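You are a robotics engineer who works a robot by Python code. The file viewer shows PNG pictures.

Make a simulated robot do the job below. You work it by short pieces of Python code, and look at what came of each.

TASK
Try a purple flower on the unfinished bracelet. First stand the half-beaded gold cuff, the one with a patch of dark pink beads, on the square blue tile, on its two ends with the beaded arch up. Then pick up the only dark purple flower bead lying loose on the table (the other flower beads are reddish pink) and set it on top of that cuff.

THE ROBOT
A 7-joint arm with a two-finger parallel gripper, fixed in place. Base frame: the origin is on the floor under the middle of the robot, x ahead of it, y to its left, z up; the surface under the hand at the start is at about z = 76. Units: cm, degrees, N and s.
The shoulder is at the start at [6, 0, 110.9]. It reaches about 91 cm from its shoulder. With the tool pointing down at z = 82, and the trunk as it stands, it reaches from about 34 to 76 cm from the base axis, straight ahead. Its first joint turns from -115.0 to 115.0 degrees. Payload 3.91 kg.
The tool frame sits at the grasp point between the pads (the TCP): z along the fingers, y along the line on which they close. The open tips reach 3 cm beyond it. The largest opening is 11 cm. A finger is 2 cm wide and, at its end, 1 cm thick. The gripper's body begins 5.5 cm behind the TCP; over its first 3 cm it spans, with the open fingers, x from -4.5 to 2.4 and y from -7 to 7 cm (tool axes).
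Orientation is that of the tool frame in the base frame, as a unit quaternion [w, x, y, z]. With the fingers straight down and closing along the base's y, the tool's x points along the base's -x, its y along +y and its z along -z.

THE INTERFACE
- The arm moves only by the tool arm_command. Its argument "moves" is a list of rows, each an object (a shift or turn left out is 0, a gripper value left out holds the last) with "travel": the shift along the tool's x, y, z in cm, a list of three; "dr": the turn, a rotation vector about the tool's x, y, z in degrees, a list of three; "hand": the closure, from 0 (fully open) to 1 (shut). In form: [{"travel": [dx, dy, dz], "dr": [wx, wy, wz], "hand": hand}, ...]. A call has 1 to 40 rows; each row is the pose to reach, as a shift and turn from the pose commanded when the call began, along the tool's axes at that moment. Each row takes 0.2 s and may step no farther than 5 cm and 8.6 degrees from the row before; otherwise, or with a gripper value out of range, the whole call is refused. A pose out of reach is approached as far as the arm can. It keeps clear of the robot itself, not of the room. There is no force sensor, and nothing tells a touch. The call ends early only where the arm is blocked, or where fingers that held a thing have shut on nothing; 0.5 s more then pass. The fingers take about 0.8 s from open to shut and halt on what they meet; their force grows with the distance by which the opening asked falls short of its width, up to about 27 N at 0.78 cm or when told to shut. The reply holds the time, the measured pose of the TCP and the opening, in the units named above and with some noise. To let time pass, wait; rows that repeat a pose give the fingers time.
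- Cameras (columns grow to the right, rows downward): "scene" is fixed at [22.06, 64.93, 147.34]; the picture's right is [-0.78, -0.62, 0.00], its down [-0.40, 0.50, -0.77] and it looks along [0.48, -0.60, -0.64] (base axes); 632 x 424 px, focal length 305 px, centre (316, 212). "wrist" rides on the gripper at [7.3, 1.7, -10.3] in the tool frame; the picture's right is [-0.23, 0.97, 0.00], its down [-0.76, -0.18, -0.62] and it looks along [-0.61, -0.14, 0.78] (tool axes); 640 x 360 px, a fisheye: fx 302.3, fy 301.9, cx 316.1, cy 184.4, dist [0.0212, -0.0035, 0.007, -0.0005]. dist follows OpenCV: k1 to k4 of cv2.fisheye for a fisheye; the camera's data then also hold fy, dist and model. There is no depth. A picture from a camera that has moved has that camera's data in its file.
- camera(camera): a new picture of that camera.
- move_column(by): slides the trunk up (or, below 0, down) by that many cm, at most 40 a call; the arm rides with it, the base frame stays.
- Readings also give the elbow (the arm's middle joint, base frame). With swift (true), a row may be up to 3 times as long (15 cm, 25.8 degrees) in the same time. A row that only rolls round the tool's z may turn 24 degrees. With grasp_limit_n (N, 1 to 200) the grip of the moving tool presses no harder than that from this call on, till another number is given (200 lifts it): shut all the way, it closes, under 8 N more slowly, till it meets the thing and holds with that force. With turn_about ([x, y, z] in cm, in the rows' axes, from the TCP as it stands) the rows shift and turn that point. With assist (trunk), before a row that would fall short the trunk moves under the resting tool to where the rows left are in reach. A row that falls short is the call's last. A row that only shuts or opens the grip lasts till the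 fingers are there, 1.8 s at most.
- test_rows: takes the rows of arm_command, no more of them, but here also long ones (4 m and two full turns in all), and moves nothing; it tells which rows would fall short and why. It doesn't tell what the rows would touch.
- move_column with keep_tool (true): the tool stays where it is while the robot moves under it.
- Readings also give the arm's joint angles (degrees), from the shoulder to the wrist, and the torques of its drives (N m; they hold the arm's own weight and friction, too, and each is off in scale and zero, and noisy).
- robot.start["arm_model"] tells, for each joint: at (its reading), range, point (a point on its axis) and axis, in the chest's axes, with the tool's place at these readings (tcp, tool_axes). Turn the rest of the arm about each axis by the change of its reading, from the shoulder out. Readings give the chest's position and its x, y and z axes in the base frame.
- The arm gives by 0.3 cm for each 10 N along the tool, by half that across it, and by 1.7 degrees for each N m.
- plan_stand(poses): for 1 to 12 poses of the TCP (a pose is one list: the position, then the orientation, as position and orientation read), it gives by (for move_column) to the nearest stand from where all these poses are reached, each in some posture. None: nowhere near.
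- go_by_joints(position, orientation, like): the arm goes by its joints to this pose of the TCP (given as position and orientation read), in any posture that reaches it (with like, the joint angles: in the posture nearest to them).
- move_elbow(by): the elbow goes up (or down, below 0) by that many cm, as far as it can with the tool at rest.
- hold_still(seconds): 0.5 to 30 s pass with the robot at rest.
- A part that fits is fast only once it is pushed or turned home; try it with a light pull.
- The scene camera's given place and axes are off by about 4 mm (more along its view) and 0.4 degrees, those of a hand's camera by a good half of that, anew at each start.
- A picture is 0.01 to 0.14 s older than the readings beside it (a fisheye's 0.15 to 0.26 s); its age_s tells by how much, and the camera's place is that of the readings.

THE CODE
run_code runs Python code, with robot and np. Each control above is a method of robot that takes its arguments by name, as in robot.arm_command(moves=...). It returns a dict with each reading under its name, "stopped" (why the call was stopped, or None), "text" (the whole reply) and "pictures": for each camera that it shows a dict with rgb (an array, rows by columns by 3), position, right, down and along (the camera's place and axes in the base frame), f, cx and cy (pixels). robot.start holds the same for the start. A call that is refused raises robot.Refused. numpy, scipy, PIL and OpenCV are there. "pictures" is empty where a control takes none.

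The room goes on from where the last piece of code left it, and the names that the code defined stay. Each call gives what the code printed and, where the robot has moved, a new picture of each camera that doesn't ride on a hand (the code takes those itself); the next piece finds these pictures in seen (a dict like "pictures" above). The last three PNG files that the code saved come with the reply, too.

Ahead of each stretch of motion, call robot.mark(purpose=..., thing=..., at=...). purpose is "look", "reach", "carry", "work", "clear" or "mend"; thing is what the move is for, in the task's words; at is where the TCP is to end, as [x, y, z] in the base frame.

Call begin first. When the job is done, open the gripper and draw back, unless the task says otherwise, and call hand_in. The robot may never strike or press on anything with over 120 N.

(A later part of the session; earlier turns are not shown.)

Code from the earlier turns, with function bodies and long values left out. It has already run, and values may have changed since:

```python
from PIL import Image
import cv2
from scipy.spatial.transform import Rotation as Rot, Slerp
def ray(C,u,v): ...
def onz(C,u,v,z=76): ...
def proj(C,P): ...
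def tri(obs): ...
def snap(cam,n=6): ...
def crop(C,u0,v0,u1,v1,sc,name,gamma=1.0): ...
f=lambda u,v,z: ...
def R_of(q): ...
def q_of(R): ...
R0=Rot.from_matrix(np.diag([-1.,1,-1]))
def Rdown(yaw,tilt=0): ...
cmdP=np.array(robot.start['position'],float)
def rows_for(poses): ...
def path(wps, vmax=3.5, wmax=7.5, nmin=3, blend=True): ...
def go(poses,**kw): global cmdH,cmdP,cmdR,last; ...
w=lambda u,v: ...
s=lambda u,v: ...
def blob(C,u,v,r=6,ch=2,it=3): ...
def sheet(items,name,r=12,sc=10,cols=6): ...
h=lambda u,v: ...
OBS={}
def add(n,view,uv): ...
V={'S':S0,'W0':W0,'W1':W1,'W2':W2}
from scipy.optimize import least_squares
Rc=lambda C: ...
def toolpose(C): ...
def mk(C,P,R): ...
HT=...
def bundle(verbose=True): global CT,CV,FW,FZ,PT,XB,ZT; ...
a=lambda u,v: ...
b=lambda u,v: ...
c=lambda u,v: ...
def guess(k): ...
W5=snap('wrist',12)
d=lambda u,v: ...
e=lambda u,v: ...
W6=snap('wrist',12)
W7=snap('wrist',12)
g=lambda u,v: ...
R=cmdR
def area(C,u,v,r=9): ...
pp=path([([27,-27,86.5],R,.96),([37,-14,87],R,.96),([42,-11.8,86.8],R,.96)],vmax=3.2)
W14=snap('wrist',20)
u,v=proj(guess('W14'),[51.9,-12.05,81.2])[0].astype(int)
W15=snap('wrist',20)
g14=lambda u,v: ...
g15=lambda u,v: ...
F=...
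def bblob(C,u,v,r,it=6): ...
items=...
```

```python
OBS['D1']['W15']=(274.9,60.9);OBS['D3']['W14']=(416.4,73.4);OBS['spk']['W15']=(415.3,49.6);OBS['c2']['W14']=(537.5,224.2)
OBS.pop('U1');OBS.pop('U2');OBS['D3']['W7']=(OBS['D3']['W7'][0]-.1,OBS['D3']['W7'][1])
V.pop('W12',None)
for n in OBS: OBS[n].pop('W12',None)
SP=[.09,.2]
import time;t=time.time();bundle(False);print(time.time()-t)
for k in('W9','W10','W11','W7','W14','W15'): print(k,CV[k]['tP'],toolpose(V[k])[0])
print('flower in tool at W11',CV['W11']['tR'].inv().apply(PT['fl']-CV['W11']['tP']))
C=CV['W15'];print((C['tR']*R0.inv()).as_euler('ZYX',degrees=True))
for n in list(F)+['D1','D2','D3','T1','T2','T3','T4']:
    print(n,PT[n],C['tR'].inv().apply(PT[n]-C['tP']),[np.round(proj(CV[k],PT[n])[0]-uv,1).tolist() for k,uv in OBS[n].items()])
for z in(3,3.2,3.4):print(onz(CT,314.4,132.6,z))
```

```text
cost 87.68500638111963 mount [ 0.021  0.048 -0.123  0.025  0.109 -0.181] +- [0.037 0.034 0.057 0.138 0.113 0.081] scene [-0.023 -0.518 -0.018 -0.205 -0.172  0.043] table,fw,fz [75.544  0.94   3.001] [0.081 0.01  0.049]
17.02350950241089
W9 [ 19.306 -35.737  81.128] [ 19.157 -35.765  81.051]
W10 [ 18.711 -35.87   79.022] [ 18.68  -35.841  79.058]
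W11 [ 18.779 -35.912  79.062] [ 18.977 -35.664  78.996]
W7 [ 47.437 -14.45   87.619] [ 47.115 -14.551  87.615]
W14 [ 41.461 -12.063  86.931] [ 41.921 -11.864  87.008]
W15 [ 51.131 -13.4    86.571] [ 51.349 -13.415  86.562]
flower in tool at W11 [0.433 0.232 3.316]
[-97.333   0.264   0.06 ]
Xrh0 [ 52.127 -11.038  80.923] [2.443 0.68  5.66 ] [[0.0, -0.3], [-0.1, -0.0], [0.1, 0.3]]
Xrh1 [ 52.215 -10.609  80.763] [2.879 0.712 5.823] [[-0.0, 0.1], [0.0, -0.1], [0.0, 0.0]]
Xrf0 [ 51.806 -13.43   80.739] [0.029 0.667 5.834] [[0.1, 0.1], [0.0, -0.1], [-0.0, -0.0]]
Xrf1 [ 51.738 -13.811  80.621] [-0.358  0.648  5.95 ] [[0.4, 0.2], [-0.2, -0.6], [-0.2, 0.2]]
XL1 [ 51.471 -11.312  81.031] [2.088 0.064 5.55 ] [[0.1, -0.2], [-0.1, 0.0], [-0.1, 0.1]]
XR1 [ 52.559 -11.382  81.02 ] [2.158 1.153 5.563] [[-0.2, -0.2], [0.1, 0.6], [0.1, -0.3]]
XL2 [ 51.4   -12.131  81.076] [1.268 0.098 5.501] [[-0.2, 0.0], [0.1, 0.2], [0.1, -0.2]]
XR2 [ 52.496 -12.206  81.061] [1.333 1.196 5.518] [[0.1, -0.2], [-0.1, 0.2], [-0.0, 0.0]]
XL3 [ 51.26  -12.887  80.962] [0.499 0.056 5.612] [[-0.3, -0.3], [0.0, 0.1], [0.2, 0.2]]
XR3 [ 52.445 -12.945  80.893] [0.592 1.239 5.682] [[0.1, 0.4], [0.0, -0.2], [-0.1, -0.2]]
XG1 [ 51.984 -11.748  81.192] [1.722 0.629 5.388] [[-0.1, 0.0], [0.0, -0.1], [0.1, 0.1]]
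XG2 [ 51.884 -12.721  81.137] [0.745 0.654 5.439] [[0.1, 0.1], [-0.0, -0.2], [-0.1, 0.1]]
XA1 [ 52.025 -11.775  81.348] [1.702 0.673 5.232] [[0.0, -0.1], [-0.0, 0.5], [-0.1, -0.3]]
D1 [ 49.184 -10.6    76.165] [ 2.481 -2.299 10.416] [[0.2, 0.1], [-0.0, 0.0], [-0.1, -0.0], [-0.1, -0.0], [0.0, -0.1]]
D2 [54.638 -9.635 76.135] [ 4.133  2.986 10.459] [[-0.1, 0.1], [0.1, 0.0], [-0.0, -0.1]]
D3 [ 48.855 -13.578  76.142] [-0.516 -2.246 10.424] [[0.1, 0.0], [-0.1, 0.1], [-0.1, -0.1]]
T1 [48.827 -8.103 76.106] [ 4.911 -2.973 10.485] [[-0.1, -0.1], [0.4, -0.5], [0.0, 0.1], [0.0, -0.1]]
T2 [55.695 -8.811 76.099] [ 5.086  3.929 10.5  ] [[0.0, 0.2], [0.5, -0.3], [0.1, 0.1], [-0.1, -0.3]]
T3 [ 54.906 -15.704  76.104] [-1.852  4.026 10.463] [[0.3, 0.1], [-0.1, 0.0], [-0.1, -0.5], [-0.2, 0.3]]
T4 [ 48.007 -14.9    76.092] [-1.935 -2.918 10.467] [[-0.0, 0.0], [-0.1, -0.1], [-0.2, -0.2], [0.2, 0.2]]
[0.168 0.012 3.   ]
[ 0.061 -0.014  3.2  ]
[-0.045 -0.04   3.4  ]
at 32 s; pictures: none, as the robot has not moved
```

```python
C=CV['W15'];seat=C['tP']+C['tR'].apply([1.25,0.645,5.28]);print(seat)
FLB=np.array([0.01,-0.02,3.52])
dl=seat-(C['tP']+C['tR'].apply(FLB));print(dl)
tgt=cmdP+dl+[0,0,0.36]
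robot.mark(purpose='carry',thing='dark purple flower bead',at=[float(x) for x in cmdP+dl])
P=cmdP.copy();D=tgt-P
go([(P+D*[.35,.35,.15],R,.96),(P+D*[.8,.8,.45],R,.96),(P+D*[1,1,.75],R,.96),(P+D*[1,1,.93],R,.96),(tgt,R,.96)])
W16=snap('wrist',20)
crop(W16,0,0,640,360,2,'w.png',0.8)
crop(W16,275,80,355,165,12,'w2.png',0.6)
```

```text
[ 51.939 -12.219  81.298]
[ 0.821  1.153 -1.754]
time_s: 33.3
position: [52.38, -12.32, 85.29]
orientation: [0.0, 0.751, 0.66, 0.002]
opening: 0.62
joint angles: [2.3, 51.5, -17.6, 107.0, 32.5, 26.4, 54.1]
joint torques: [1.48, -20.28, -2.92, -3.54, 0.17, -0.29, 0.07]
elbow: [38.44, -2.41, 132.17]
joints allow a turn about the tool's z of: [150.0, -310.0]
trunk travel left (down, up): [-69.4, 29.6]
chest position: [-0.04, 0.06, 110.77]
chest axes: [[1.0, 0.0, -0.0003], [0.0, 1.0, 0.0], [0.0003, 0.0, 1.0]]
err [ 0.059 -0.173  0.084] [-0.151  0.172  0.08 ]
at 33 s; pictures: scene, w.png, w2.png
```

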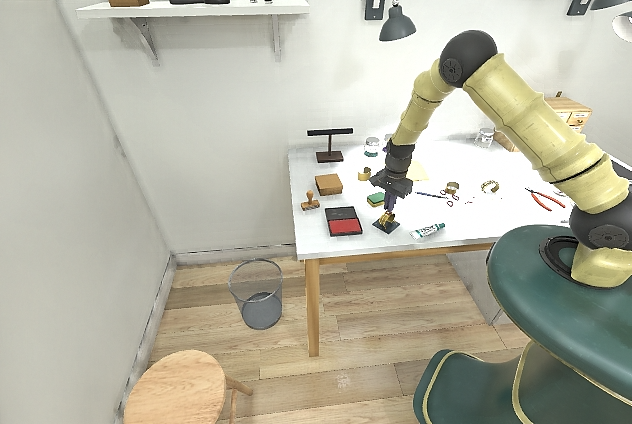

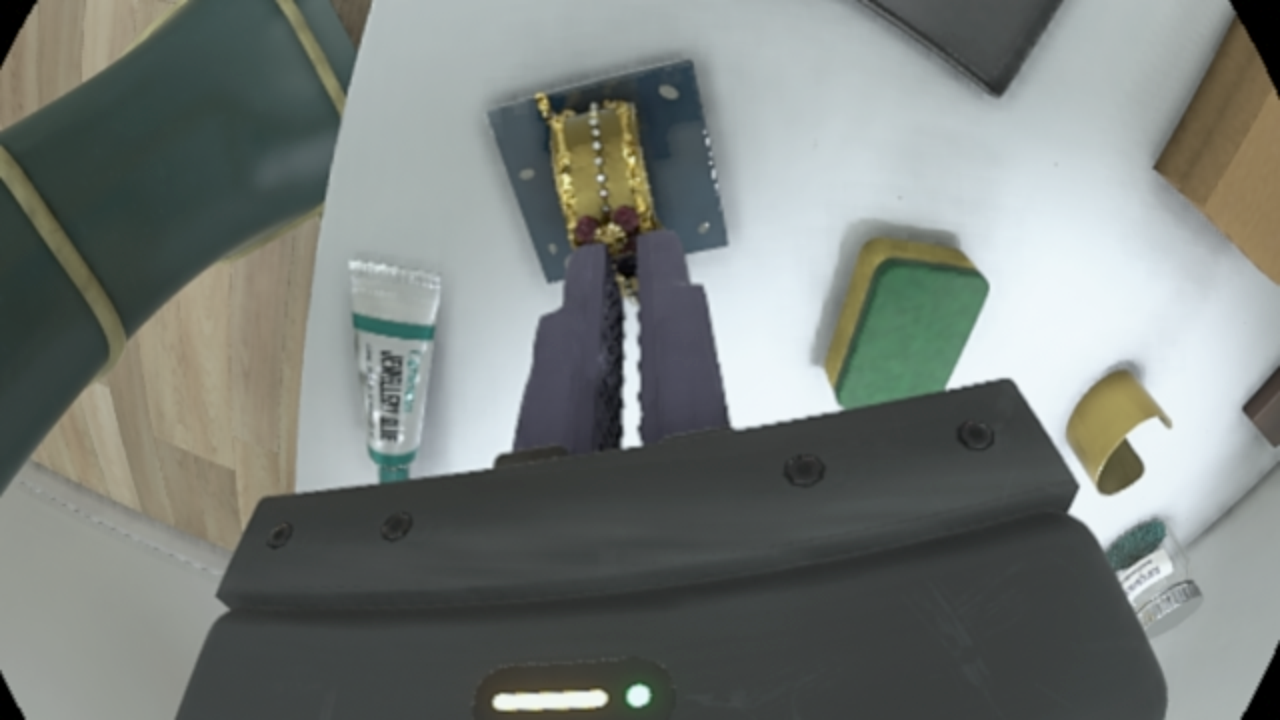

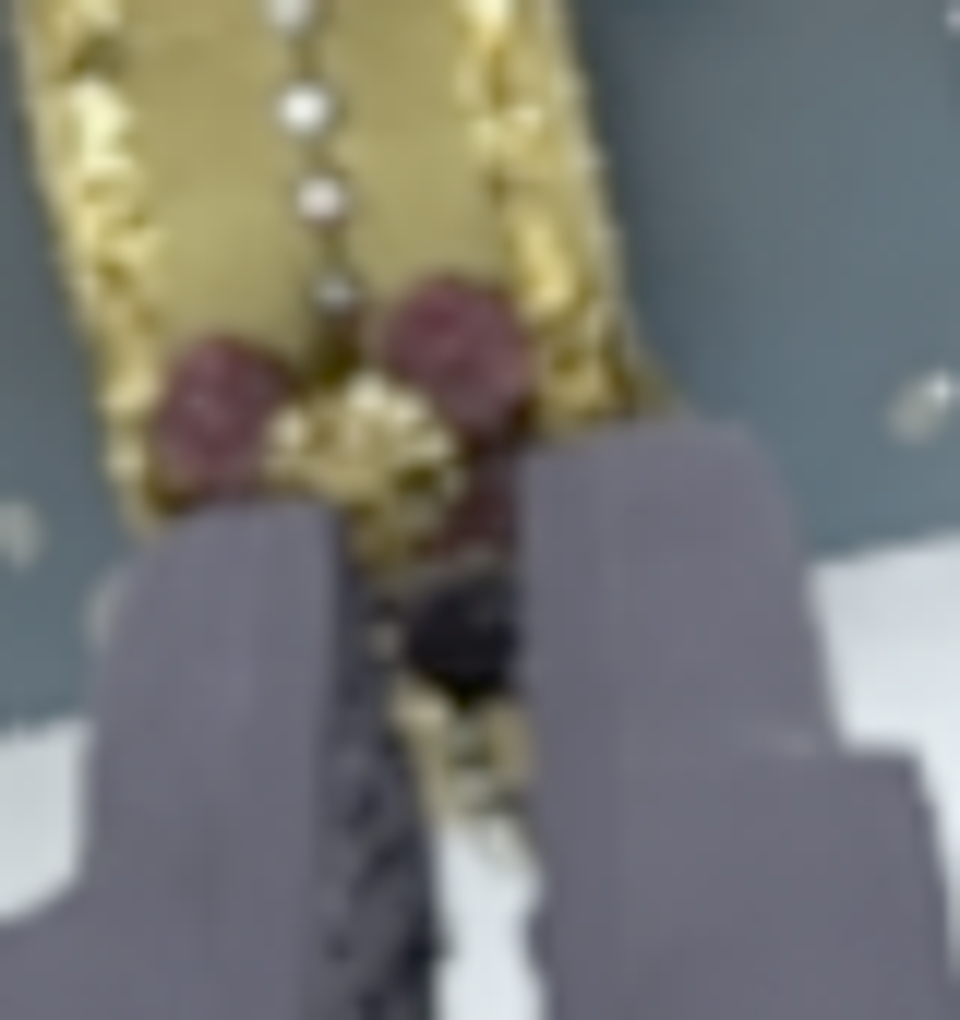

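```python
g16=lambda u,v:(275+u/12-.5,80+v/12-.5)
V['W16']=W16
O16={'Xrh0':g16(335,292),'Xrh1':g16(320,198),'XL1':g16(222,413),'XR1':g16(457,349),'XG1':g16(360,468),
'D1':bblob(W16,*h(527,175),5),'D2':bblob(W16,*h(669,92),7),'D3':bblob(W16,*h(552,248),3.5),'T1':h(487,113),'T2':h(692,59),'T3':h(728,245),'T4':h(548,283),'box':h(1153,167),'spk2':blob(W16,*h(900,197),2.5,1),'spk':blob(W16,*h(815,146),2.5,1)}
for n,uv in O16.items(): add(n,'W16',uv)
def camat(P,R):
    D=mk(W16,P+R.apply(CT['position']),R*Rc(CT));D['tP']=P;D['tR']=R;return D
def pnp(X,U,P0,R0_,sig=.2):
    X=np.array(X);U=np.array(U)
    f=lambda x:np.r_[((proj(camat(P0+x[:3],R0_*Rot.from_rotvec(x[3:],degrees=True)),X)-U)/sig).ravel(),x[:3]/1,x[3:]/.4]
    s=least_squares(f,np.zeros(6),loss='soft_l1');x=s.x
    print('pnp rms',np.sqrt(np.mean(s.fun[:-6]**2))*sig,'med',np.median(np.abs(s.fun[:-6]))*sig,'delta',x,'sd',np.sqrt(np.diag(np.linalg.inv(s.jac.T@s.jac))))
    return camat(P0+x[:3],R0_*Rot.from_rotvec(x[3:],degrees=True))
C16=pnp([PT[n] for n in O16],list(O16.values()),CV['W15']['tP'],CV['W15']['tR'])
print({n:np.round(proj(C16,PT[n])[0]-O16[n],1).tolist() for n in O16})
print('seat rel flower bottom (tool)',C16['tR'].inv().apply(seat-C16['tP'])-FLB)
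sheet([(n,W16,*uv) for n,uv in O16.items()],'a.png',r=10,sc=10,cols=5)
# cuff height check from the carried views
for nm,Wk,obs in [('W6',W6,{'Xrh0':d(446,607),'Xrh1':d(439,563),'XL1':d(391,665),'XR1':d(503,637),'XL2':d(415,738),'XR2':d(527,714),'XL3':d(432,798),'XR3':d(544,770),'XG1':d(458,697)})]:
    Ck=CV[nm];print({n:np.round(proj(Ck,PT[n])[0]-uv,1).tolist() for n,uv in obs.items()},Ck['tP'])
    print({n:Ck['tR'].inv().apply(PT[n]-Ck['tP']) for n in obs})
print({n:CV['W3']['tR'].inv().apply(PT[n]-CV['W3']['tP']) for n in ['pkL','pkR','gold1','pkL2','pkR2','r0']},CV['W3']['tP'])
```

```text
pnp rms 0.2695422590828496 med 0.21251606831672376 delta [ 1.233  1.126 -1.138 -0.126 -0.039  0.014] sd [0.014 0.019 0.028 0.083 0.118 0.058]
{'Xrh0': [0.1, 0.7], 'Xrh1': [0.1, -0.0], 'XL1': [-0.0, -0.2], 'XR1': [-0.2, -0.4], 'XG1': [0.3, 0.2], 'D1': [0.0, -0.2], 'D2': [-0.0, 0.1], 'D3': [0.3, -0.4], 'T1': [-0.1, 0.2], 'T2': [-0.2, -0.3], 'T3': [0.4, -0.0], 'T4': [-0.3, 0.2], 'box': [0.3, 0.1], 'spk2': [-0.2, -0.1], 'spk': [-0.3, 0.5]}
seat rel flower bottom (tool) [-0.026 -0.422  0.614]
{'Xrh0': [0.6, 1.0], 'Xrh1': [0.5, -0.4], 'XL1': [0.3, -0.2], 'XR1': [0.8, -0.7], 'XL2': [0.7, 0.2], 'XR2': [0.8, -0.8], 'XL3': [0.5, -0.1], 'XR3': [1.4, -1.4], 'XG1': [0.8, -0.5]} [ 52.018 -12.032  82.537]
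{'Xrh0': array([ 0.994, -0.024,  1.617]), 'Xrh1': array([1.43 , 0.007, 1.779]), 'XL1': array([ 0.638, -0.64 ,  1.507]), 'XR1': array([0.71 , 0.449, 1.521]), 'XL2': array([-0.182, -0.604,  1.459]), 'XR2': array([-0.115,  0.493,  1.477]), 'XL3': array([-0.951, -0.645,  1.571]), 'XR3': array([-0.856,  0.537,  1.642]), 'XG1': array([ 0.273, -0.074,  1.346])}
{'pkL': array([ 0.751, -0.595,  1.437]), 'pkR': array([0.696, 0.476, 1.598]), 'gold1': array([ 0.355, -0.047,  1.267]), 'pkL2': array([ 0.03 , -0.555,  1.245]), 'pkR2': array([0.028, 0.54 , 1.288]), 'r0': array([1.523, 0.045, 1.72 ])} [ 38.382 -58.815  81.993]
at 33 s; pictures: a.png
```

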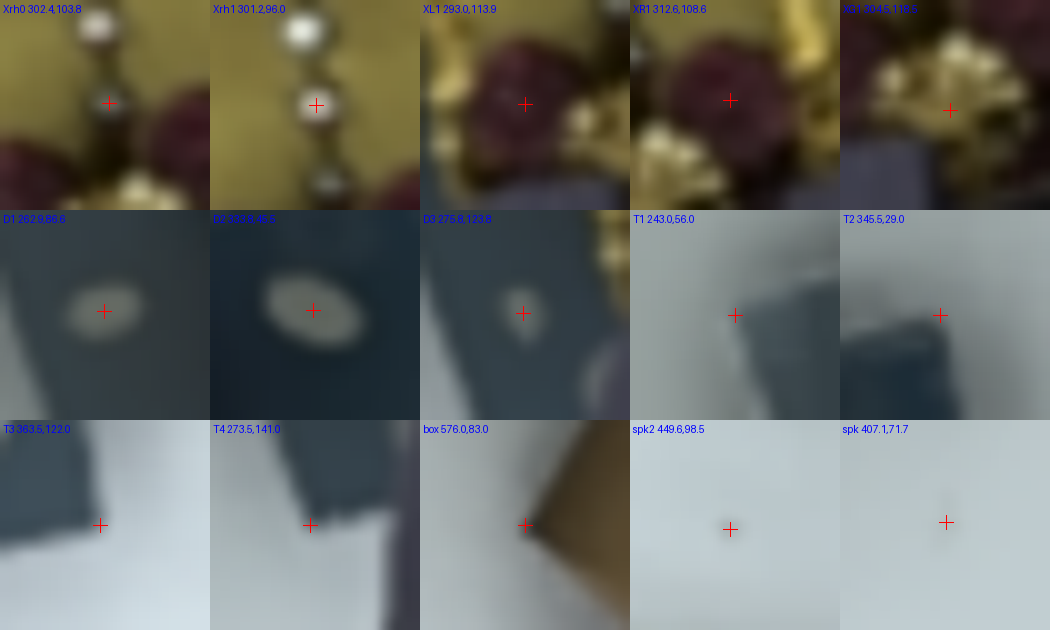

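```python
def gray(C):
    a=np.log(cv2.cvtColor(C['rgb'],cv2.COLOR_RGB2GRAY).astype(np.float32)+20)
    a=cv2.GaussianBlur(a,(0,0),.7)-cv2.GaussianBlur(a,(0,0),5)
    return np.clip(128+a*170,0,255).astype(np.uint8)
mask=np.zeros((360,640),np.uint8)
for (u0,v0,u1,v1) in [(170,150,222,232),(238,25,368,95),(255,95,280,145),(345,95,368,128),(410,115,498,185),(440,10,530,52),(568,30,610,110),(535,180,590,245),(555,255,605,305),(286,95,320,112)]: mask[v0:v1,u0:u1]=255
p0=cv2.goodFeaturesToTrack(gray(W16),150,.01,6,mask=mask,blockSize=5).reshape(-1,2)
def lk(A,B,p,q):
    kw=dict(winSize=(13,13),maxLevel=1,criteria=(3,50,.001),flags=cv2.OPTFLOW_USE_INITIAL_FLOW)
    q,st,er=cv2.calcOpticalFlowPyrLK(gray(A),gray(B),p.astype(np.float32).copy(),q.astype(np.float32).copy(),**kw)
    b_,st2,_=cv2.calcOpticalFlowPyrLK(gray(B),gray(A),q.copy(),p.astype(np.float32).copy(),**kw)
    return q,(st.ravel()>0)&(np.linalg.norm(b_-p,axis=1)<.3)&(er.ravel()<14)
def zg(u,v):
    if 275<u<330 and 48<v<120: return float(np.interp(v,[50,60,75,90,110],[78.3,79.4,80.2,80.65,81.05]))
    if 410<u<500 and v>125: return 77.8
    return 76.1
X0=np.array([onz(C16,u,v,zg(u,v)) for u,v in p0])
q,ok=lk(W16,W15,p0,proj(CV['W15'],X0))
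XT=[];UT=[]
for p,qq,o,x in zip(p0,q,ok,X0):
    if not o: continue
    P_,e_=tri([(C16,*p),(CV['W15'],*qq)])
    if np.abs(e_).max()<=.4 and abs(P_[2]-x[2])<3.5: XT.append(onz(C16,*p,P_[2]));UT.append(p)
XT=np.array(XT);UT=np.array(UT);print(len(p0),len(XT))
def track(W,Cprev,dP):
    Cg=camat(Cprev['tP']+dP,Cprev['tR'])
    for _ in range(2):
        q,ok=lk(W16,W,UT,proj(Cg,XT));Cg=pnp(XT[ok],q[ok],C16['tP'],C16['tR'],.12)
    print(ok.sum(),'moved',Cg['tP']+Cg['tR'].apply(FLB)-Cprev['tP']-Cprev['tR'].apply(FLB),'asked',dP,'seat rel',Cg['tR'].inv().apply(seat-Cg['tP'])-FLB)
    return Cg
P=cmdP.copy();D=R.apply([-0.02,-0.42,0.25])
go([(P+D*[.7,.7,.3],R,.96),(P+D,R,.96)])
W17=snap('wrist',20);C17=track(W17,C16,D)
crop(W17,275,80,355,165,12,'w2.png',0.6);print(toolpose(W16)[0],toolpose(W17)[0])
```

```text
140 68
time_s: 34.1
position: [51.76, -12.14, 84.96]
orientation: [0.0, 0.751, 0.66, 0.002]
opening: 0.62
joint angles: [2.7, 51.4, -17.0, 108.0, 32.9, 25.3, 53.6]
joint torques: [1.26, -19.63, -2.96, -3.7, 0.09, -0.21, 0.09]
elbow: [38.73, -2.86, 132.24]
joints allow a turn about the tool's z of: [150.0, -310.0]
trunk travel left (down, up): [-69.4, 29.6]
chest position: [-0.05, 0.06, 110.77]
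chest axes: [[1.0, 0.0, -0.0002], [0.0, 1.0, 0.0], [0.0002, 0.0, 1.0]]
err [-0.142 -0.026  0.004] [-0.151  0.172  0.08 ]
pnp rms 0.34549312180053826 med 0.11623910391430314 delta [-0.375  0.092 -0.356 -0.057  0.092 -0.035] sd [0.004 0.004 0.006 0.014 0.028 0.009]
pnp rms 0.34549782596535233 med 0.11622889857297736 delta [-0.375  0.092 -0.356 -0.057  0.092 -0.035] sd [0.004 0.004 0.006 0.014 0.028 0.009]
65 moved [-0.371  0.097 -0.356] asked [-0.419  0.034 -0.25 ] seat rel [-0.075 -0.041  0.259]
[ 52.273 -12.259  85.205] [ 51.922 -12.137  85.04 ]
at 34 s; pictures: scene, w2.png
```

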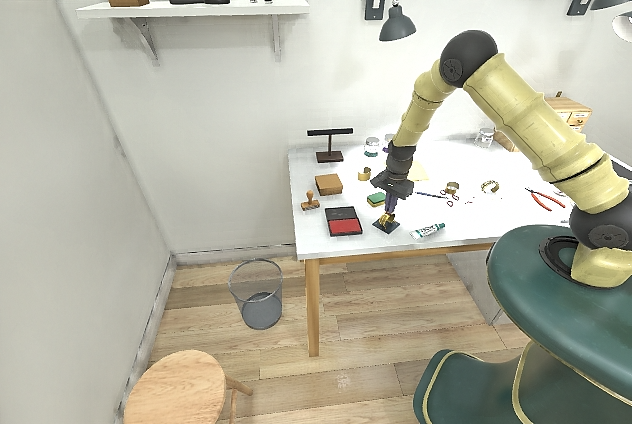

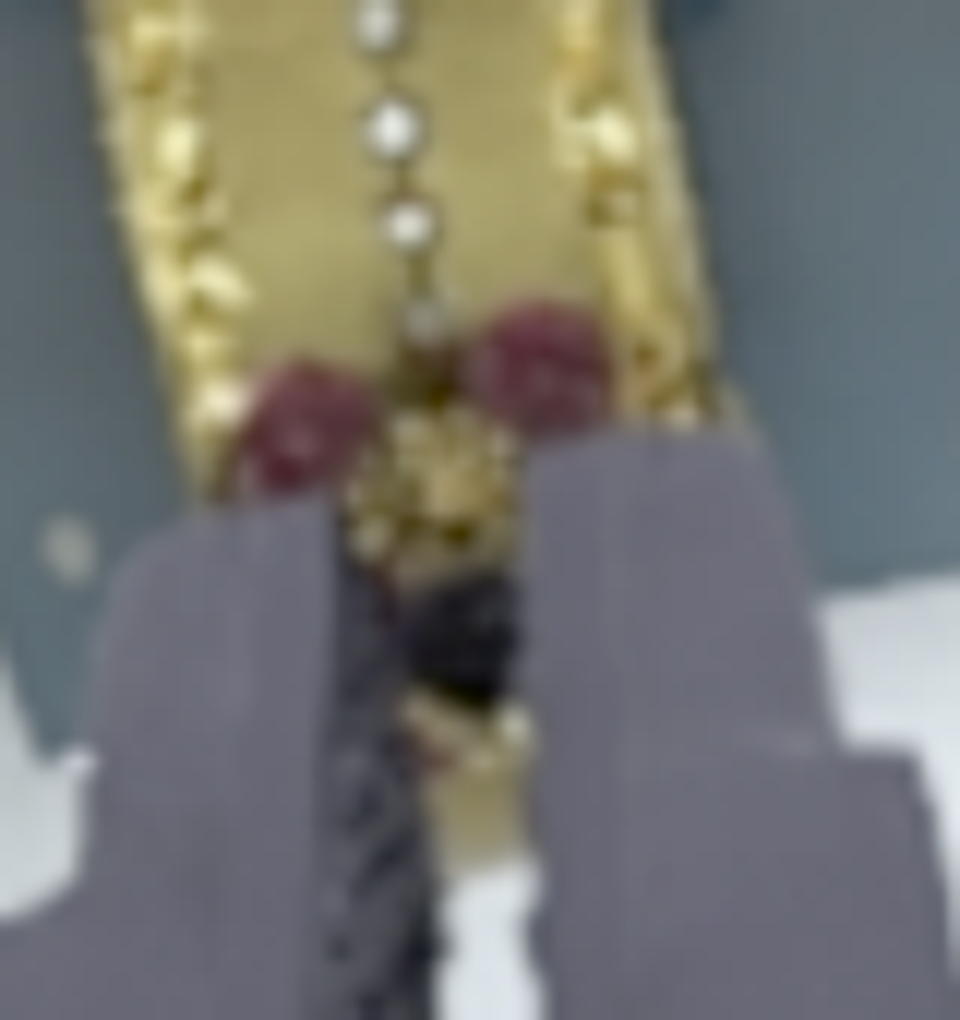

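```python
P=cmdP.copy();D=R.apply([-0.07,-0.02,0.21])
go([(P+D*[.8,.8,.6],R,.96),(P+D,R,.96)])
W18=snap('wrist',20);C18=track(W18,C17,D)
crop(W18,275,80,355,165,12,'w2.png',0.6);print(toolpose(W18)[0])
```

```text
time_s: 34.8
position: [51.77, -12.41, 84.79]
orientation: [0.0, 0.751, 0.66, 0.002]
opening: 0.62
joint angles: [2.9, 51.6, -16.9, 107.9, 32.9, 25.2, 53.4]
joint torques: [0.86, -19.38, -3.09, -3.08, 0.18, -0.22, -0.03]
elbow: [38.29, -2.81, 132.09]
joints allow a turn about the tool's z of: [150.0, -310.0]
trunk travel left (down, up): [-69.4, 29.6]
chest position: [-0.06, 0.06, 110.77]
chest axes: [[1.0, 0.0, -0.0001], [0.0, 1.0, 0.0], [0.0001, 0.0, 1.0]]
err [-0.103 -0.229  0.044] [-0.151  0.172  0.08 ]
pnp rms 0.44839624753185675 med 0.1249776899412609 delta [-0.396  0.005 -0.567  0.037  0.097 -0.032] sd [0.004 0.004 0.005 0.014 0.029 0.009]
pnp rms 0.44839674705128807 med 0.1250065904433484 delta [-0.396  0.005 -0.567  0.037  0.097 -0.032] sd [0.004 0.004 0.005 0.014 0.029 0.009]
63 moved [-0.026 -0.086 -0.212] asked [-0.029 -0.067 -0.21 ] seat rel [ 0.015 -0.025  0.048]
[ 51.872 -12.376  84.873]
at 35 s; pictures: scene, w2.png
```

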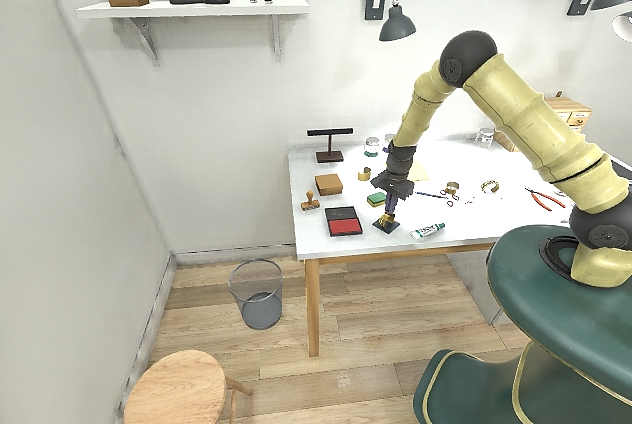

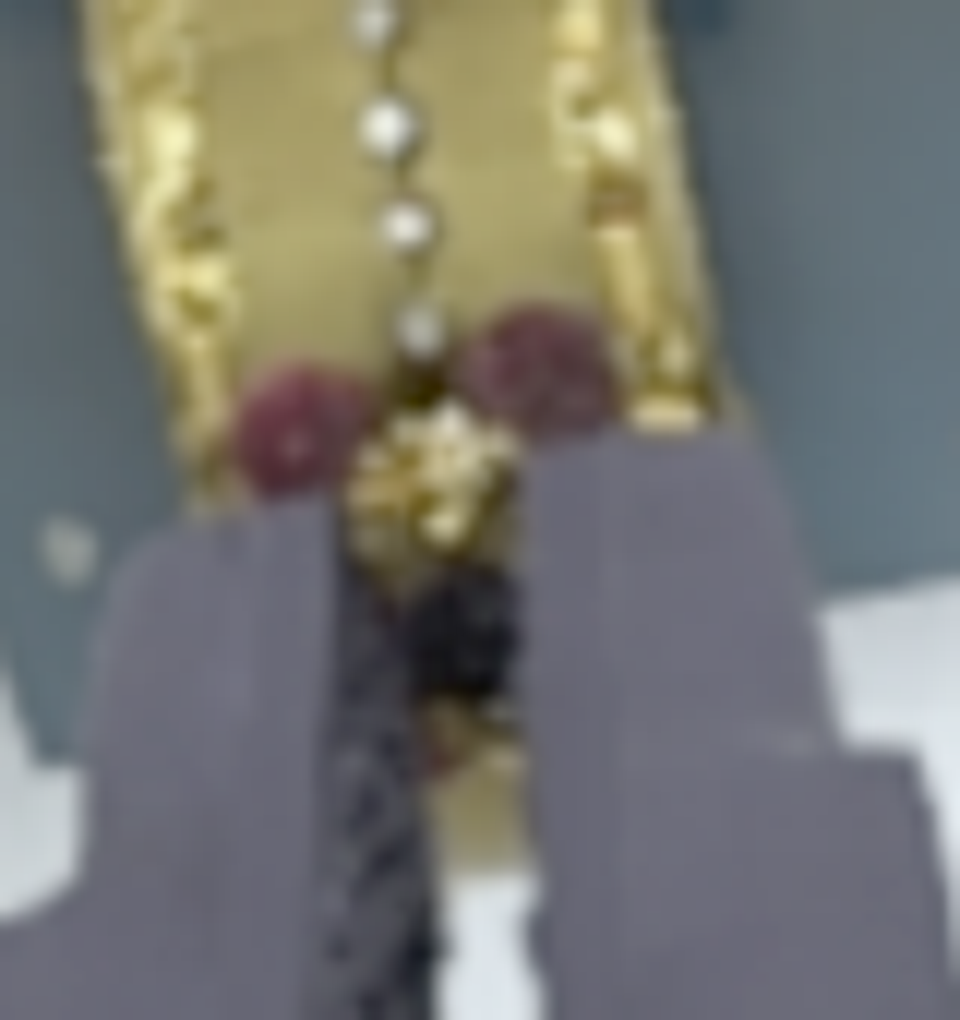

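```python
P=cmdP.copy();D=R.apply([0,-0.01,0.12])
go([(P+D,R,.96)])
W19=snap('wrist',20);C19=track(W19,C18,D)
crop(W19,275,80,355,165,12,'w2.png',0.6);print(toolpose(W19)[0])
```

```text
time_s: 35.4
position: [51.96, -12.34, 84.71]
orientation: [0.001, 0.751, 0.66, 0.001]
opening: 0.62
joint angles: [2.8, 51.7, -17.0, 107.7, 32.9, 25.3, 53.6]
joint torques: [0.38, -18.95, -2.57, -3.55, 0.13, -0.01, 0.15]
elbow: [38.51, -2.85, 132.13]
joints allow a turn about the tool's z of: [150.0, -310.0]
trunk travel left (down, up): [-69.4, 29.6]
chest position: [-0.07, 0.06, 110.78]
chest axes: [[1.0, 0.0, 0.0], [0.0, 1.0, 0.0], [0.0, 0.0, 1.0]]
err [ 0.097 -0.161  0.084] [-0.162  0.01   0.08 ]
pnp rms 0.4910122668370056 med 0.15405867957957753 delta [-0.446 -0.047 -0.593 -0.045  0.134 -0.026] sd [0.004 0.004 0.006 0.016 0.035 0.011]
pnp rms 0.49102508681575213 med 0.15403502809607517 delta [-0.446 -0.047 -0.593 -0.045  0.134 -0.026] sd [0.004 0.004 0.006 0.016 0.035 0.011]
63 moved [-0.045 -0.05  -0.026] asked [-0.01   0.001 -0.12 ] seat rel [0.071 0.014 0.023]
[ 51.89  -12.336  84.799]
at 35 s; pictures: scene, w2.png
```

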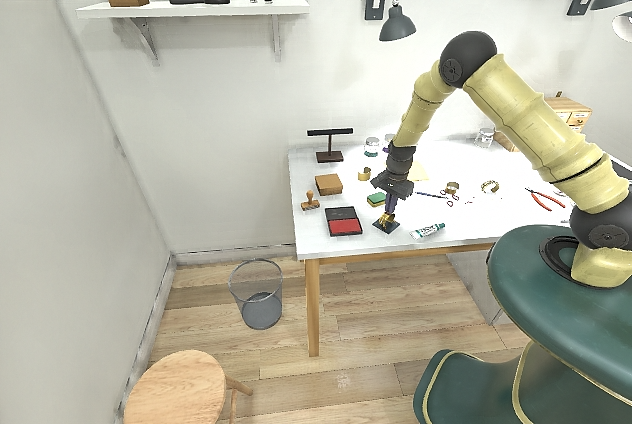

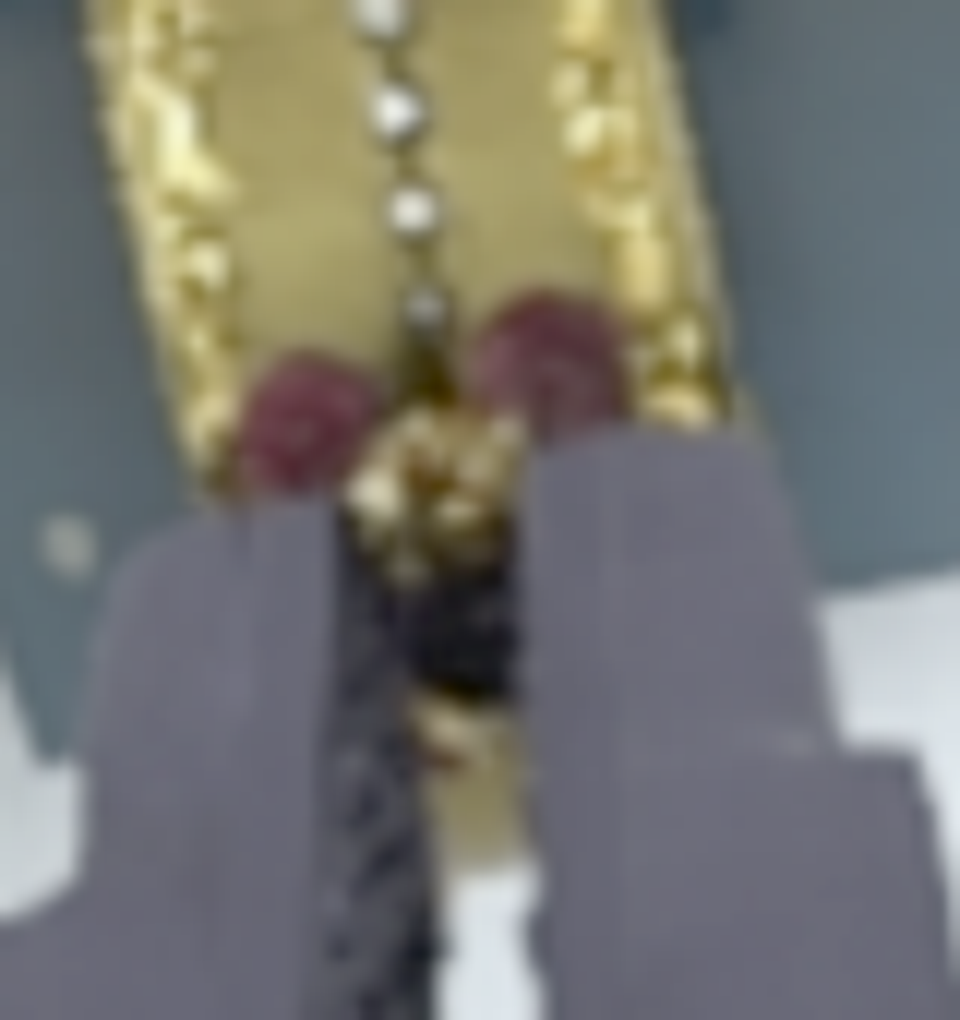

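```python
oncuff=(UT[:,0]>268)&(UT[:,0]<330)&(UT[:,1]>44)&(UT[:,1]<120)
prev=None
for nm,Wk,Ck in[('16',W16,C16),('17',W17,C17),('18',W18,C18),('19',W19,C19)]:
    q,ok=lk(W16,Wk,UT,proj(Ck,XT));m=ok&~oncuff
    Cn=pnp(XT[m],q[m],C16['tP'],C16['tR'],.12)
    print(nm,Cn['tP']+Cn['tR'].apply(FLB),'cuff resid',np.median((q-proj(Cn,XT))[ok&oncuff],0),(ok&oncuff).sum())
    print([np.round(np.array(bblob(Wk,*proj(Cn,PT[n])[0],3))-proj(Cn,PT[n])[0],2) for n in['Xrh1']])
ims=[]
for Wk in(W15,W17,W18,W19):
    a_=(Wk['rgb'][112:152,300:328].astype(float)/255)**.4*255
    ims.append(cv2.resize(a_.astype(np.uint8),None,fx=14,fy=14,interpolation=cv2.INTER_CUBIC))
Image.fromarray(np.hstack(ims)).save('a.png')
```

```text
pnp rms 3.52230785647328e-06 med 1.926944534602626e-06 delta [-0.  0. -0. -0. -0. -0.] sd [0.004 0.003 0.004 0.013 0.022 0.007]
16 [ 52.359 -12.249  81.913] cuff resid [0. 0.] 9
[array([-0.2 ,  0.09])]
pnp rms 0.3286951403044732 med 0.09952136169944481 delta [-0.371  0.096 -0.357 -0.047  0.071 -0.033] sd [0.007 0.005 0.006 0.019 0.031 0.011]
17 [ 51.991 -12.149  81.556] cuff resid [ 0.027 -0.192] 9
[array([0.28, 0.6 ])]
pnp rms 0.4480542868414821 med 0.11725006145800876 delta [-0.413 -0.005 -0.559 -0.012  0.177 -0.057] sd [0.006 0.005 0.006 0.02  0.036 0.012]
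18 [ 51.948 -12.243  81.354] cuff resid [-0.246  0.252] 8
[array([-0.24,  0.98])]
pnp rms 0.5129527407579995 med 0.1421695164221859 delta [-0.448 -0.042 -0.597 -0.048  0.104 -0.031] sd [0.007 0.006 0.007 0.021 0.04  0.013]
19 [ 51.915 -12.285  81.317] cuff resid [-0.159 -0.133] 8
[array([0.17, 0.19])]
at 35 s; pictures: a.png
```

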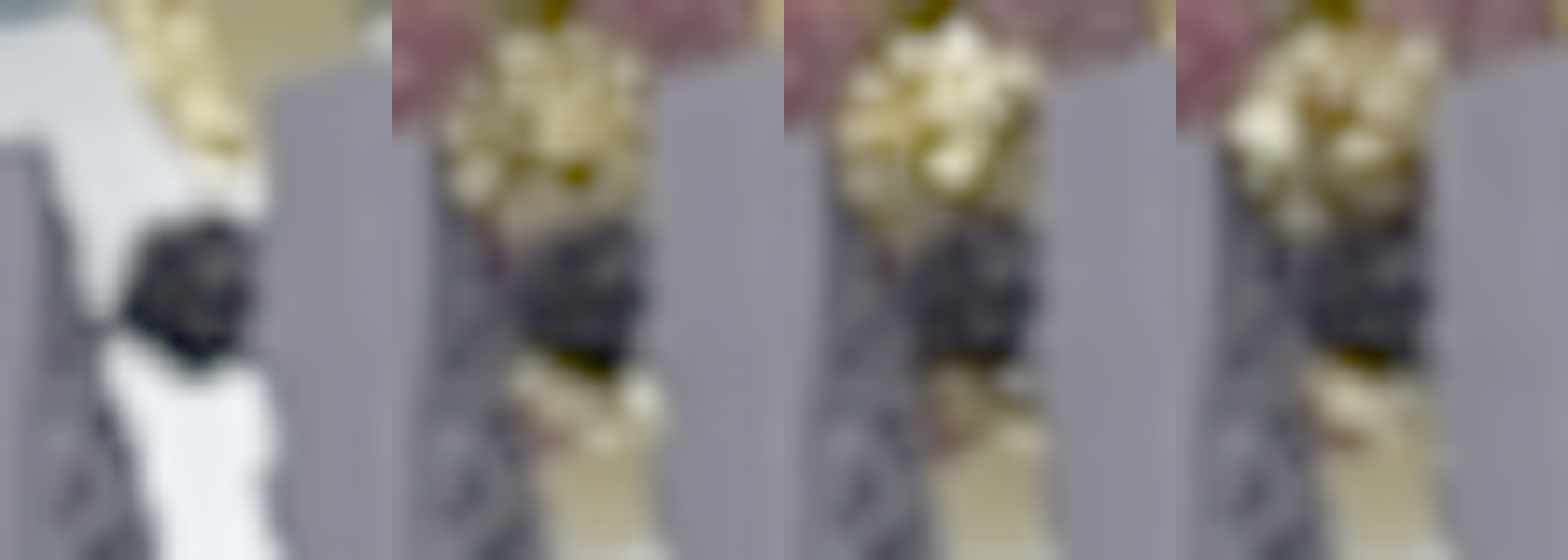

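```python
P=cmdP.copy();D=R.apply([0.02,0,0.1])
go([(P+D,R,.96)])
W20=snap('wrist',20);C20=track(W20,C19,D)
def chk(Wk,Ck):
    q,ok=lk(W16,Wk,UT,proj(Ck,XT));m=ok&~oncuff
    Cn=pnp(XT[m],q[m],C16['tP'],C16['tR'],.12)
    print(Cn['tP']+Cn['tR'].apply(FLB),'cuff resid',np.median((q-proj(Cn,XT))[ok&oncuff],0),(ok&oncuff).sum())
chk(W20,C20)
crop(W20,275,80,355,165,12,'w2.png',0.6);print(toolpose(W20)[0])
```

```text
time_s: 35.8
position: [51.84, -12.43, 84.82]
orientation: [0.001, 0.75, 0.661, 0.003]
opening: 0.62
joint angles: [2.8, 51.7, -16.9, 107.8, 32.9, 25.1, 53.5]
joint torques: [0.97, -18.08, -1.62, -2.81, 0.26, -0.23, 0.05]
elbow: [38.75, -2.72, 132.23]
joints allow a turn about the tool's z of: [150.0, -310.0]
trunk travel left (down, up): [-69.4, 29.6]
chest position: [-0.1, 0.06, 110.78]
chest axes: [[1.0, 0.0, 0.0003], [0.0, 1.0, 0.0], [-0.0003, 0.0, 1.0]]
err [-0.025 -0.271  0.294] [-0.313  0.182 -0.082]
pnp rms 0.35222498938563146 med 0.17725817468752325 delta [-0.417 -0.055 -0.581 -0.156  0.186 -0.054] sd [0.008 0.005 0.007 0.023 0.042 0.014]
pnp rms 0.35223027801730983 med 0.1772061312377673 delta [-0.417 -0.055 -0.581 -0.156  0.186 -0.054] sd [0.008 0.005 0.007 0.023 0.042 0.014]
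62 moved [ 0.036 -0.006  0.012] asked [ 0.003  0.02  -0.1  ] seat rel [ 0.072 -0.023  0.035]
pnp rms 0.3254666975240024 med 0.14057188025810774 delta [-0.386 -0.043 -0.587 -0.073  0.089 -0.01 ] sd [0.006 0.005 0.007 0.021 0.038 0.012]
[ 51.978 -12.287  81.326] cuff resid [ 1.026 -0.518] 6
[ 51.889 -12.138  84.892]
at 36 s; pictures: scene, w2.png
```

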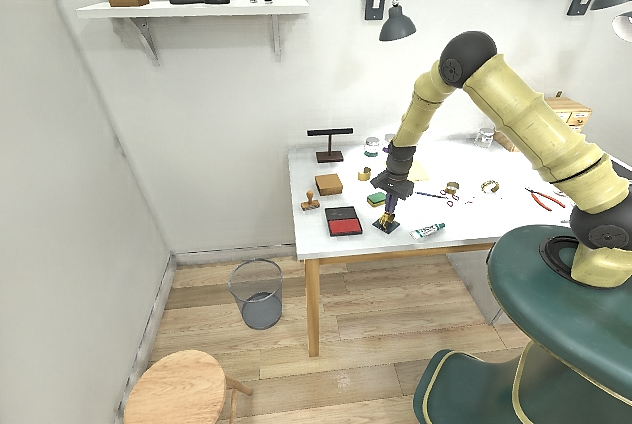

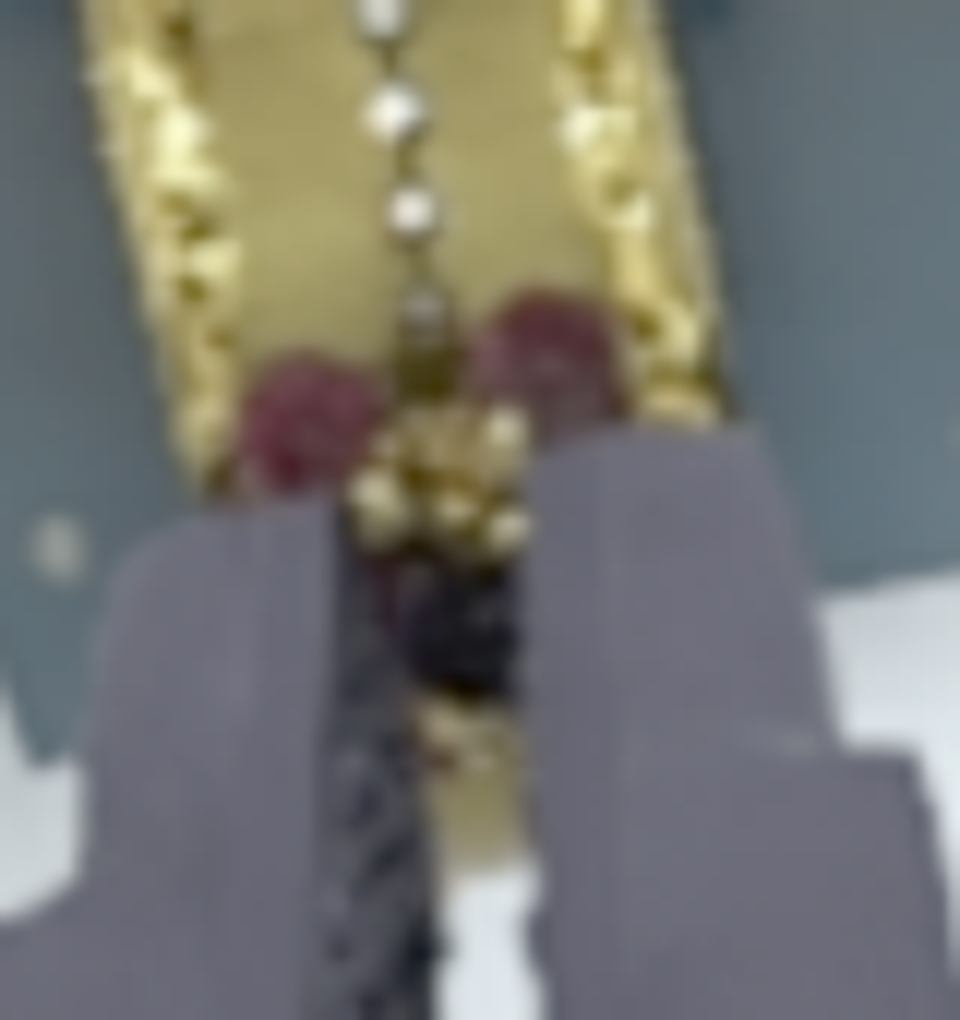

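```python
P=cmdP.copy();D=R.apply([0.02,0,-0.23])
go([(P+D*.6,R,.96),(P+D,R,.96)])
W21=snap('wrist',20);C21=track(W21,C20,D*.2);chk(W21,C21)
crop(W21,275,80,355,165,12,'w2.png',0.6);print(toolpose(W21)[0])
```

```text
time_s: 36.4
position: [51.84, -12.23, 84.8]
orientation: [0.0, 0.75, 0.661, 0.002]
opening: 0.62
joint angles: [2.7, 51.6, -17.0, 107.8, 32.9, 25.2, 53.6]
joint torques: [0.2, -19.07, -3.05, -3.34, 0.14, -0.07, 0.14]
elbow: [38.68, -2.62, 132.02]
joints allow a turn about the tool's z of: [150.0, -310.0]
trunk travel left (down, up): [-69.4, 29.6]
chest position: [-0.05, 0.07, 110.76]
chest axes: [[1.0, 0.0, -0.0002], [0.0, 1.0, -0.0001], [0.0002, 0.0001, 1.0]]
err [-0.028 -0.09   0.044] [-0.151  0.172 -0.082]
pnp rms 0.4203211049433493 med 0.139942466763614 delta [-0.436 -0.015 -0.577 -0.13   0.205 -0.014] sd [0.004 0.004 0.006 0.015 0.029 0.01 ]
pnp rms 0.5437926910655491 med 0.1439590954446146 delta [-0.437 -0.015 -0.578 -0.13   0.203 -0.016] sd [0.004 0.004 0.006 0.015 0.028 0.01 ]
65 moved [-0.021  0.042  0.003] asked [0.001 0.004 0.046] seat rel [0.034 0.003 0.038]
pnp rms 0.5257868092027637 med 0.15558456474227 delta [-0.425  0.004 -0.587 -0.095  0.097 -0.006] sd [0.007 0.005 0.006 0.02  0.035 0.012]
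[ 51.94  -12.24   81.326] cuff resid [-0.02  -1.198] 8
[ 51.913 -12.177  84.864]
at 36 s; pictures: scene, w2.png
```

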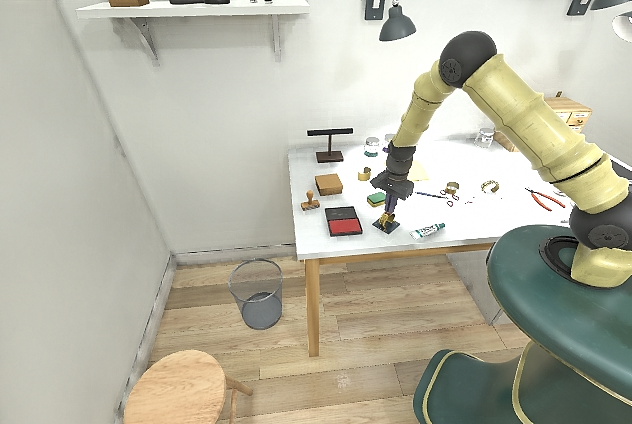

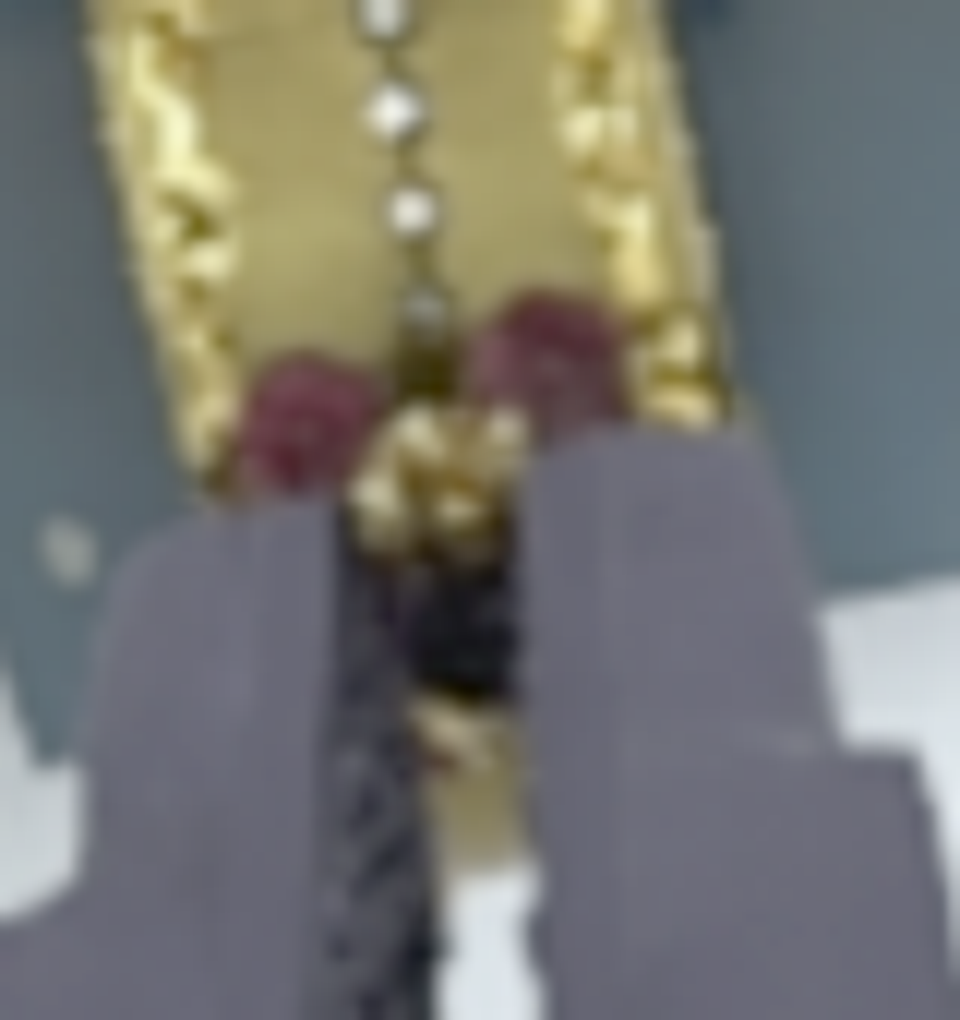

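```python
P=cmdP.copy();D=R.apply([0.01,0,-0.07])
go([(P+D,R,.96)])
W22=snap('wrist',20);C22=track(W22,C21,D*.5);chk(W22,C22)
crop(W22,275,80,355,165,12,'w2.png',0.6);print(toolpose(W22)[0])
```

```text
time_s: 36.9
position: [51.79, -12.12, 84.93]
orientation: [0.0, 0.75, 0.661, 0.003]
opening: 0.62
joint angles: [2.6, 51.5, -17.0, 108.0, 32.9, 25.2, 53.6]
joint torques: [0.59, -19.72, -3.02, -3.59, 0.21, -0.25, 0.06]
elbow: [38.46, -2.55, 132.24]
joints allow a turn about the tool's z of: [150.0, -310.0]
trunk travel left (down, up): [-69.4, 29.6]
chest position: [-0.05, 0.07, 110.76]
chest axes: [[1.0, 0.0, -0.0002], [0.0, 1.0, -0.0001], [0.0002, 0.0001, 1.0]]
err [-0.079  0.01   0.104] [-0.227  0.258 -0.082]
pnp rms 0.4443346213874255 med 0.13708469618532604 delta [-0.472  0.138 -0.502 -0.061  0.221 -0.036] sd [0.005 0.006 0.006 0.017 0.037 0.011]
pnp rms 0.44433928275288276 med 0.1370607925800158 delta [-0.472  0.138 -0.502 -0.061  0.221 -0.036] sd [0.005 0.006 0.006 0.017 0.037 0.011]
62 moved [-0.039  0.154  0.075] asked [0.001 0.005 0.035] seat rel [-0.115  0.061  0.113]
pnp rms 0.3277203634204969 med 0.09801563442363204 delta [-0.471  0.156 -0.514 -0.051  0.118 -0.048] sd [0.006 0.005 0.006 0.02  0.037 0.012]
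[ 51.892 -12.086  81.399] cuff resid [-0.293 -1.614] 7
[ 51.82  -12.127  84.878]
at 37 s; pictures: scene, w2.png
```

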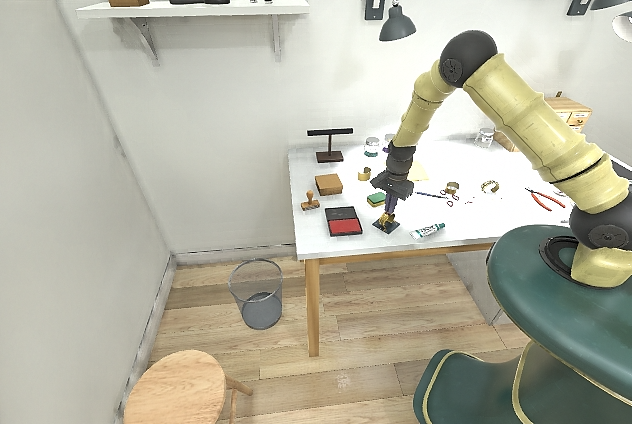

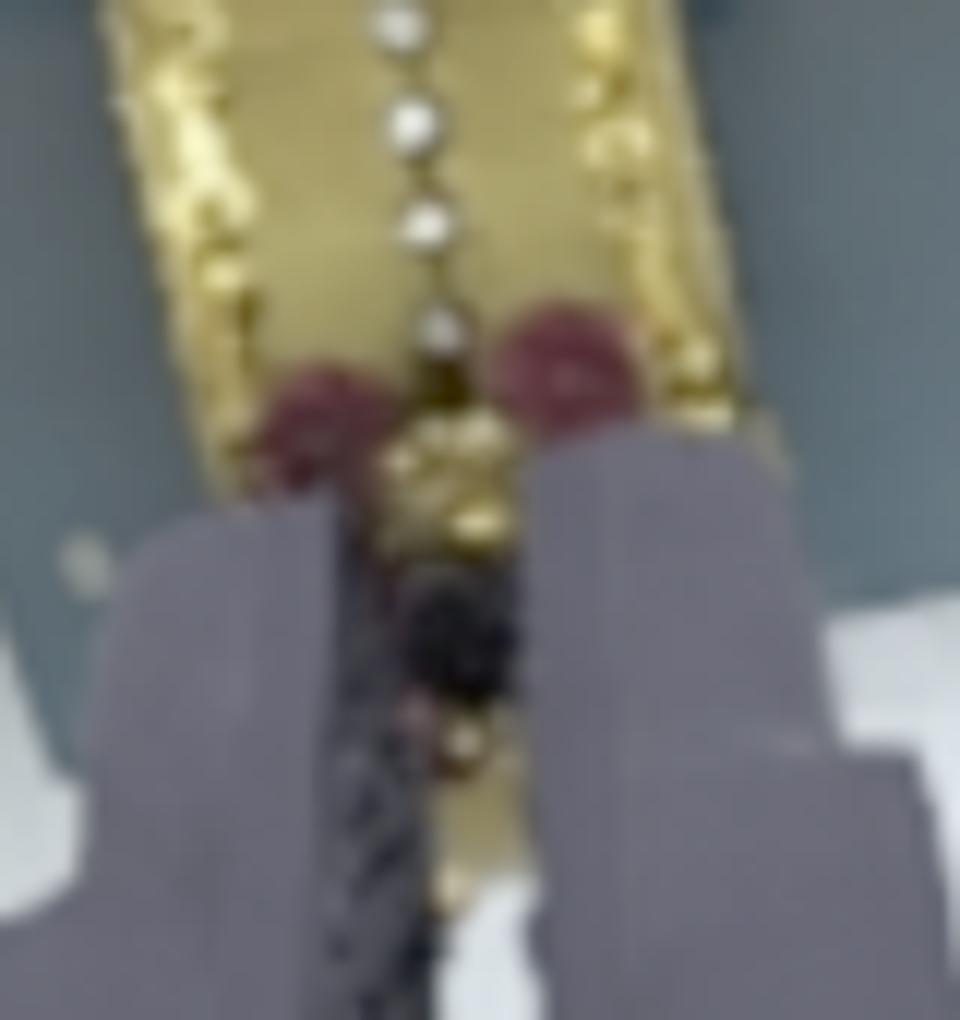

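```python
robot.mark(purpose='clear',thing='dark purple flower bead',at=[51.9,-12.2,94])
P=cmdP.copy();D=R.apply([-0.03,0.02,0.02])
go([(P+D,R,.96),(P+D,R,.87)])
W23=snap('wrist',20);C23=track(W23,C22,D);chk(W23,C23)
crop(W23,275,80,355,165,12,'w2.png',0.55)
```

```text
time_s: 37.8
position: [51.85, -12.19, 84.85]
orientation: [0.0, 0.75, 0.661, 0.003]
opening: 1.44
joint angles: [2.6, 51.6, -16.9, 107.9, 32.9, 25.2, 53.6]
joint torques: [1.11, -19.66, -3.59, -4.09, 0.16, -0.15, 0.09]
elbow: [38.64, -2.76, 132.39]
joints allow a turn about the tool's z of: [150.0, -310.0]
trunk travel left (down, up): [-69.4, 29.6]
chest position: [-0.05, 0.06, 110.77]
chest axes: [[1.0, 0.0, -0.0002], [0.0, 1.0, 0.0], [0.0002, 0.0, 1.0]]
err [-0.035 -0.028  0.044] [-0.227  0.258 -0.082]
pnp rms 0.39078282086718275 med 0.17170409366561046 delta [-0.458  0.125 -0.533 -0.066  0.272 -0.041] sd [0.005 0.005 0.006 0.018 0.034 0.011]
pnp rms 0.39079348457225993 med 0.17171057852968374 delta [-0.458  0.125 -0.533 -0.066  0.272 -0.041] sd [0.005 0.005 0.006 0.018 0.034 0.011]
61 moved [ 0.014 -0.009 -0.031] asked [ 0.016 -0.032 -0.02 ] seat rel [-0.107  0.046  0.081]
pnp rms 0.3569682460198436 med 0.15706359432036265 delta [-0.445  0.156 -0.55  -0.025  0.097 -0.033] sd [0.007 0.006 0.007 0.022 0.041 0.014]
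[ 51.916 -12.087  81.363] cuff resid [-0.096 -0.998] 7
at 38 s; pictures: scene, w2.png
```

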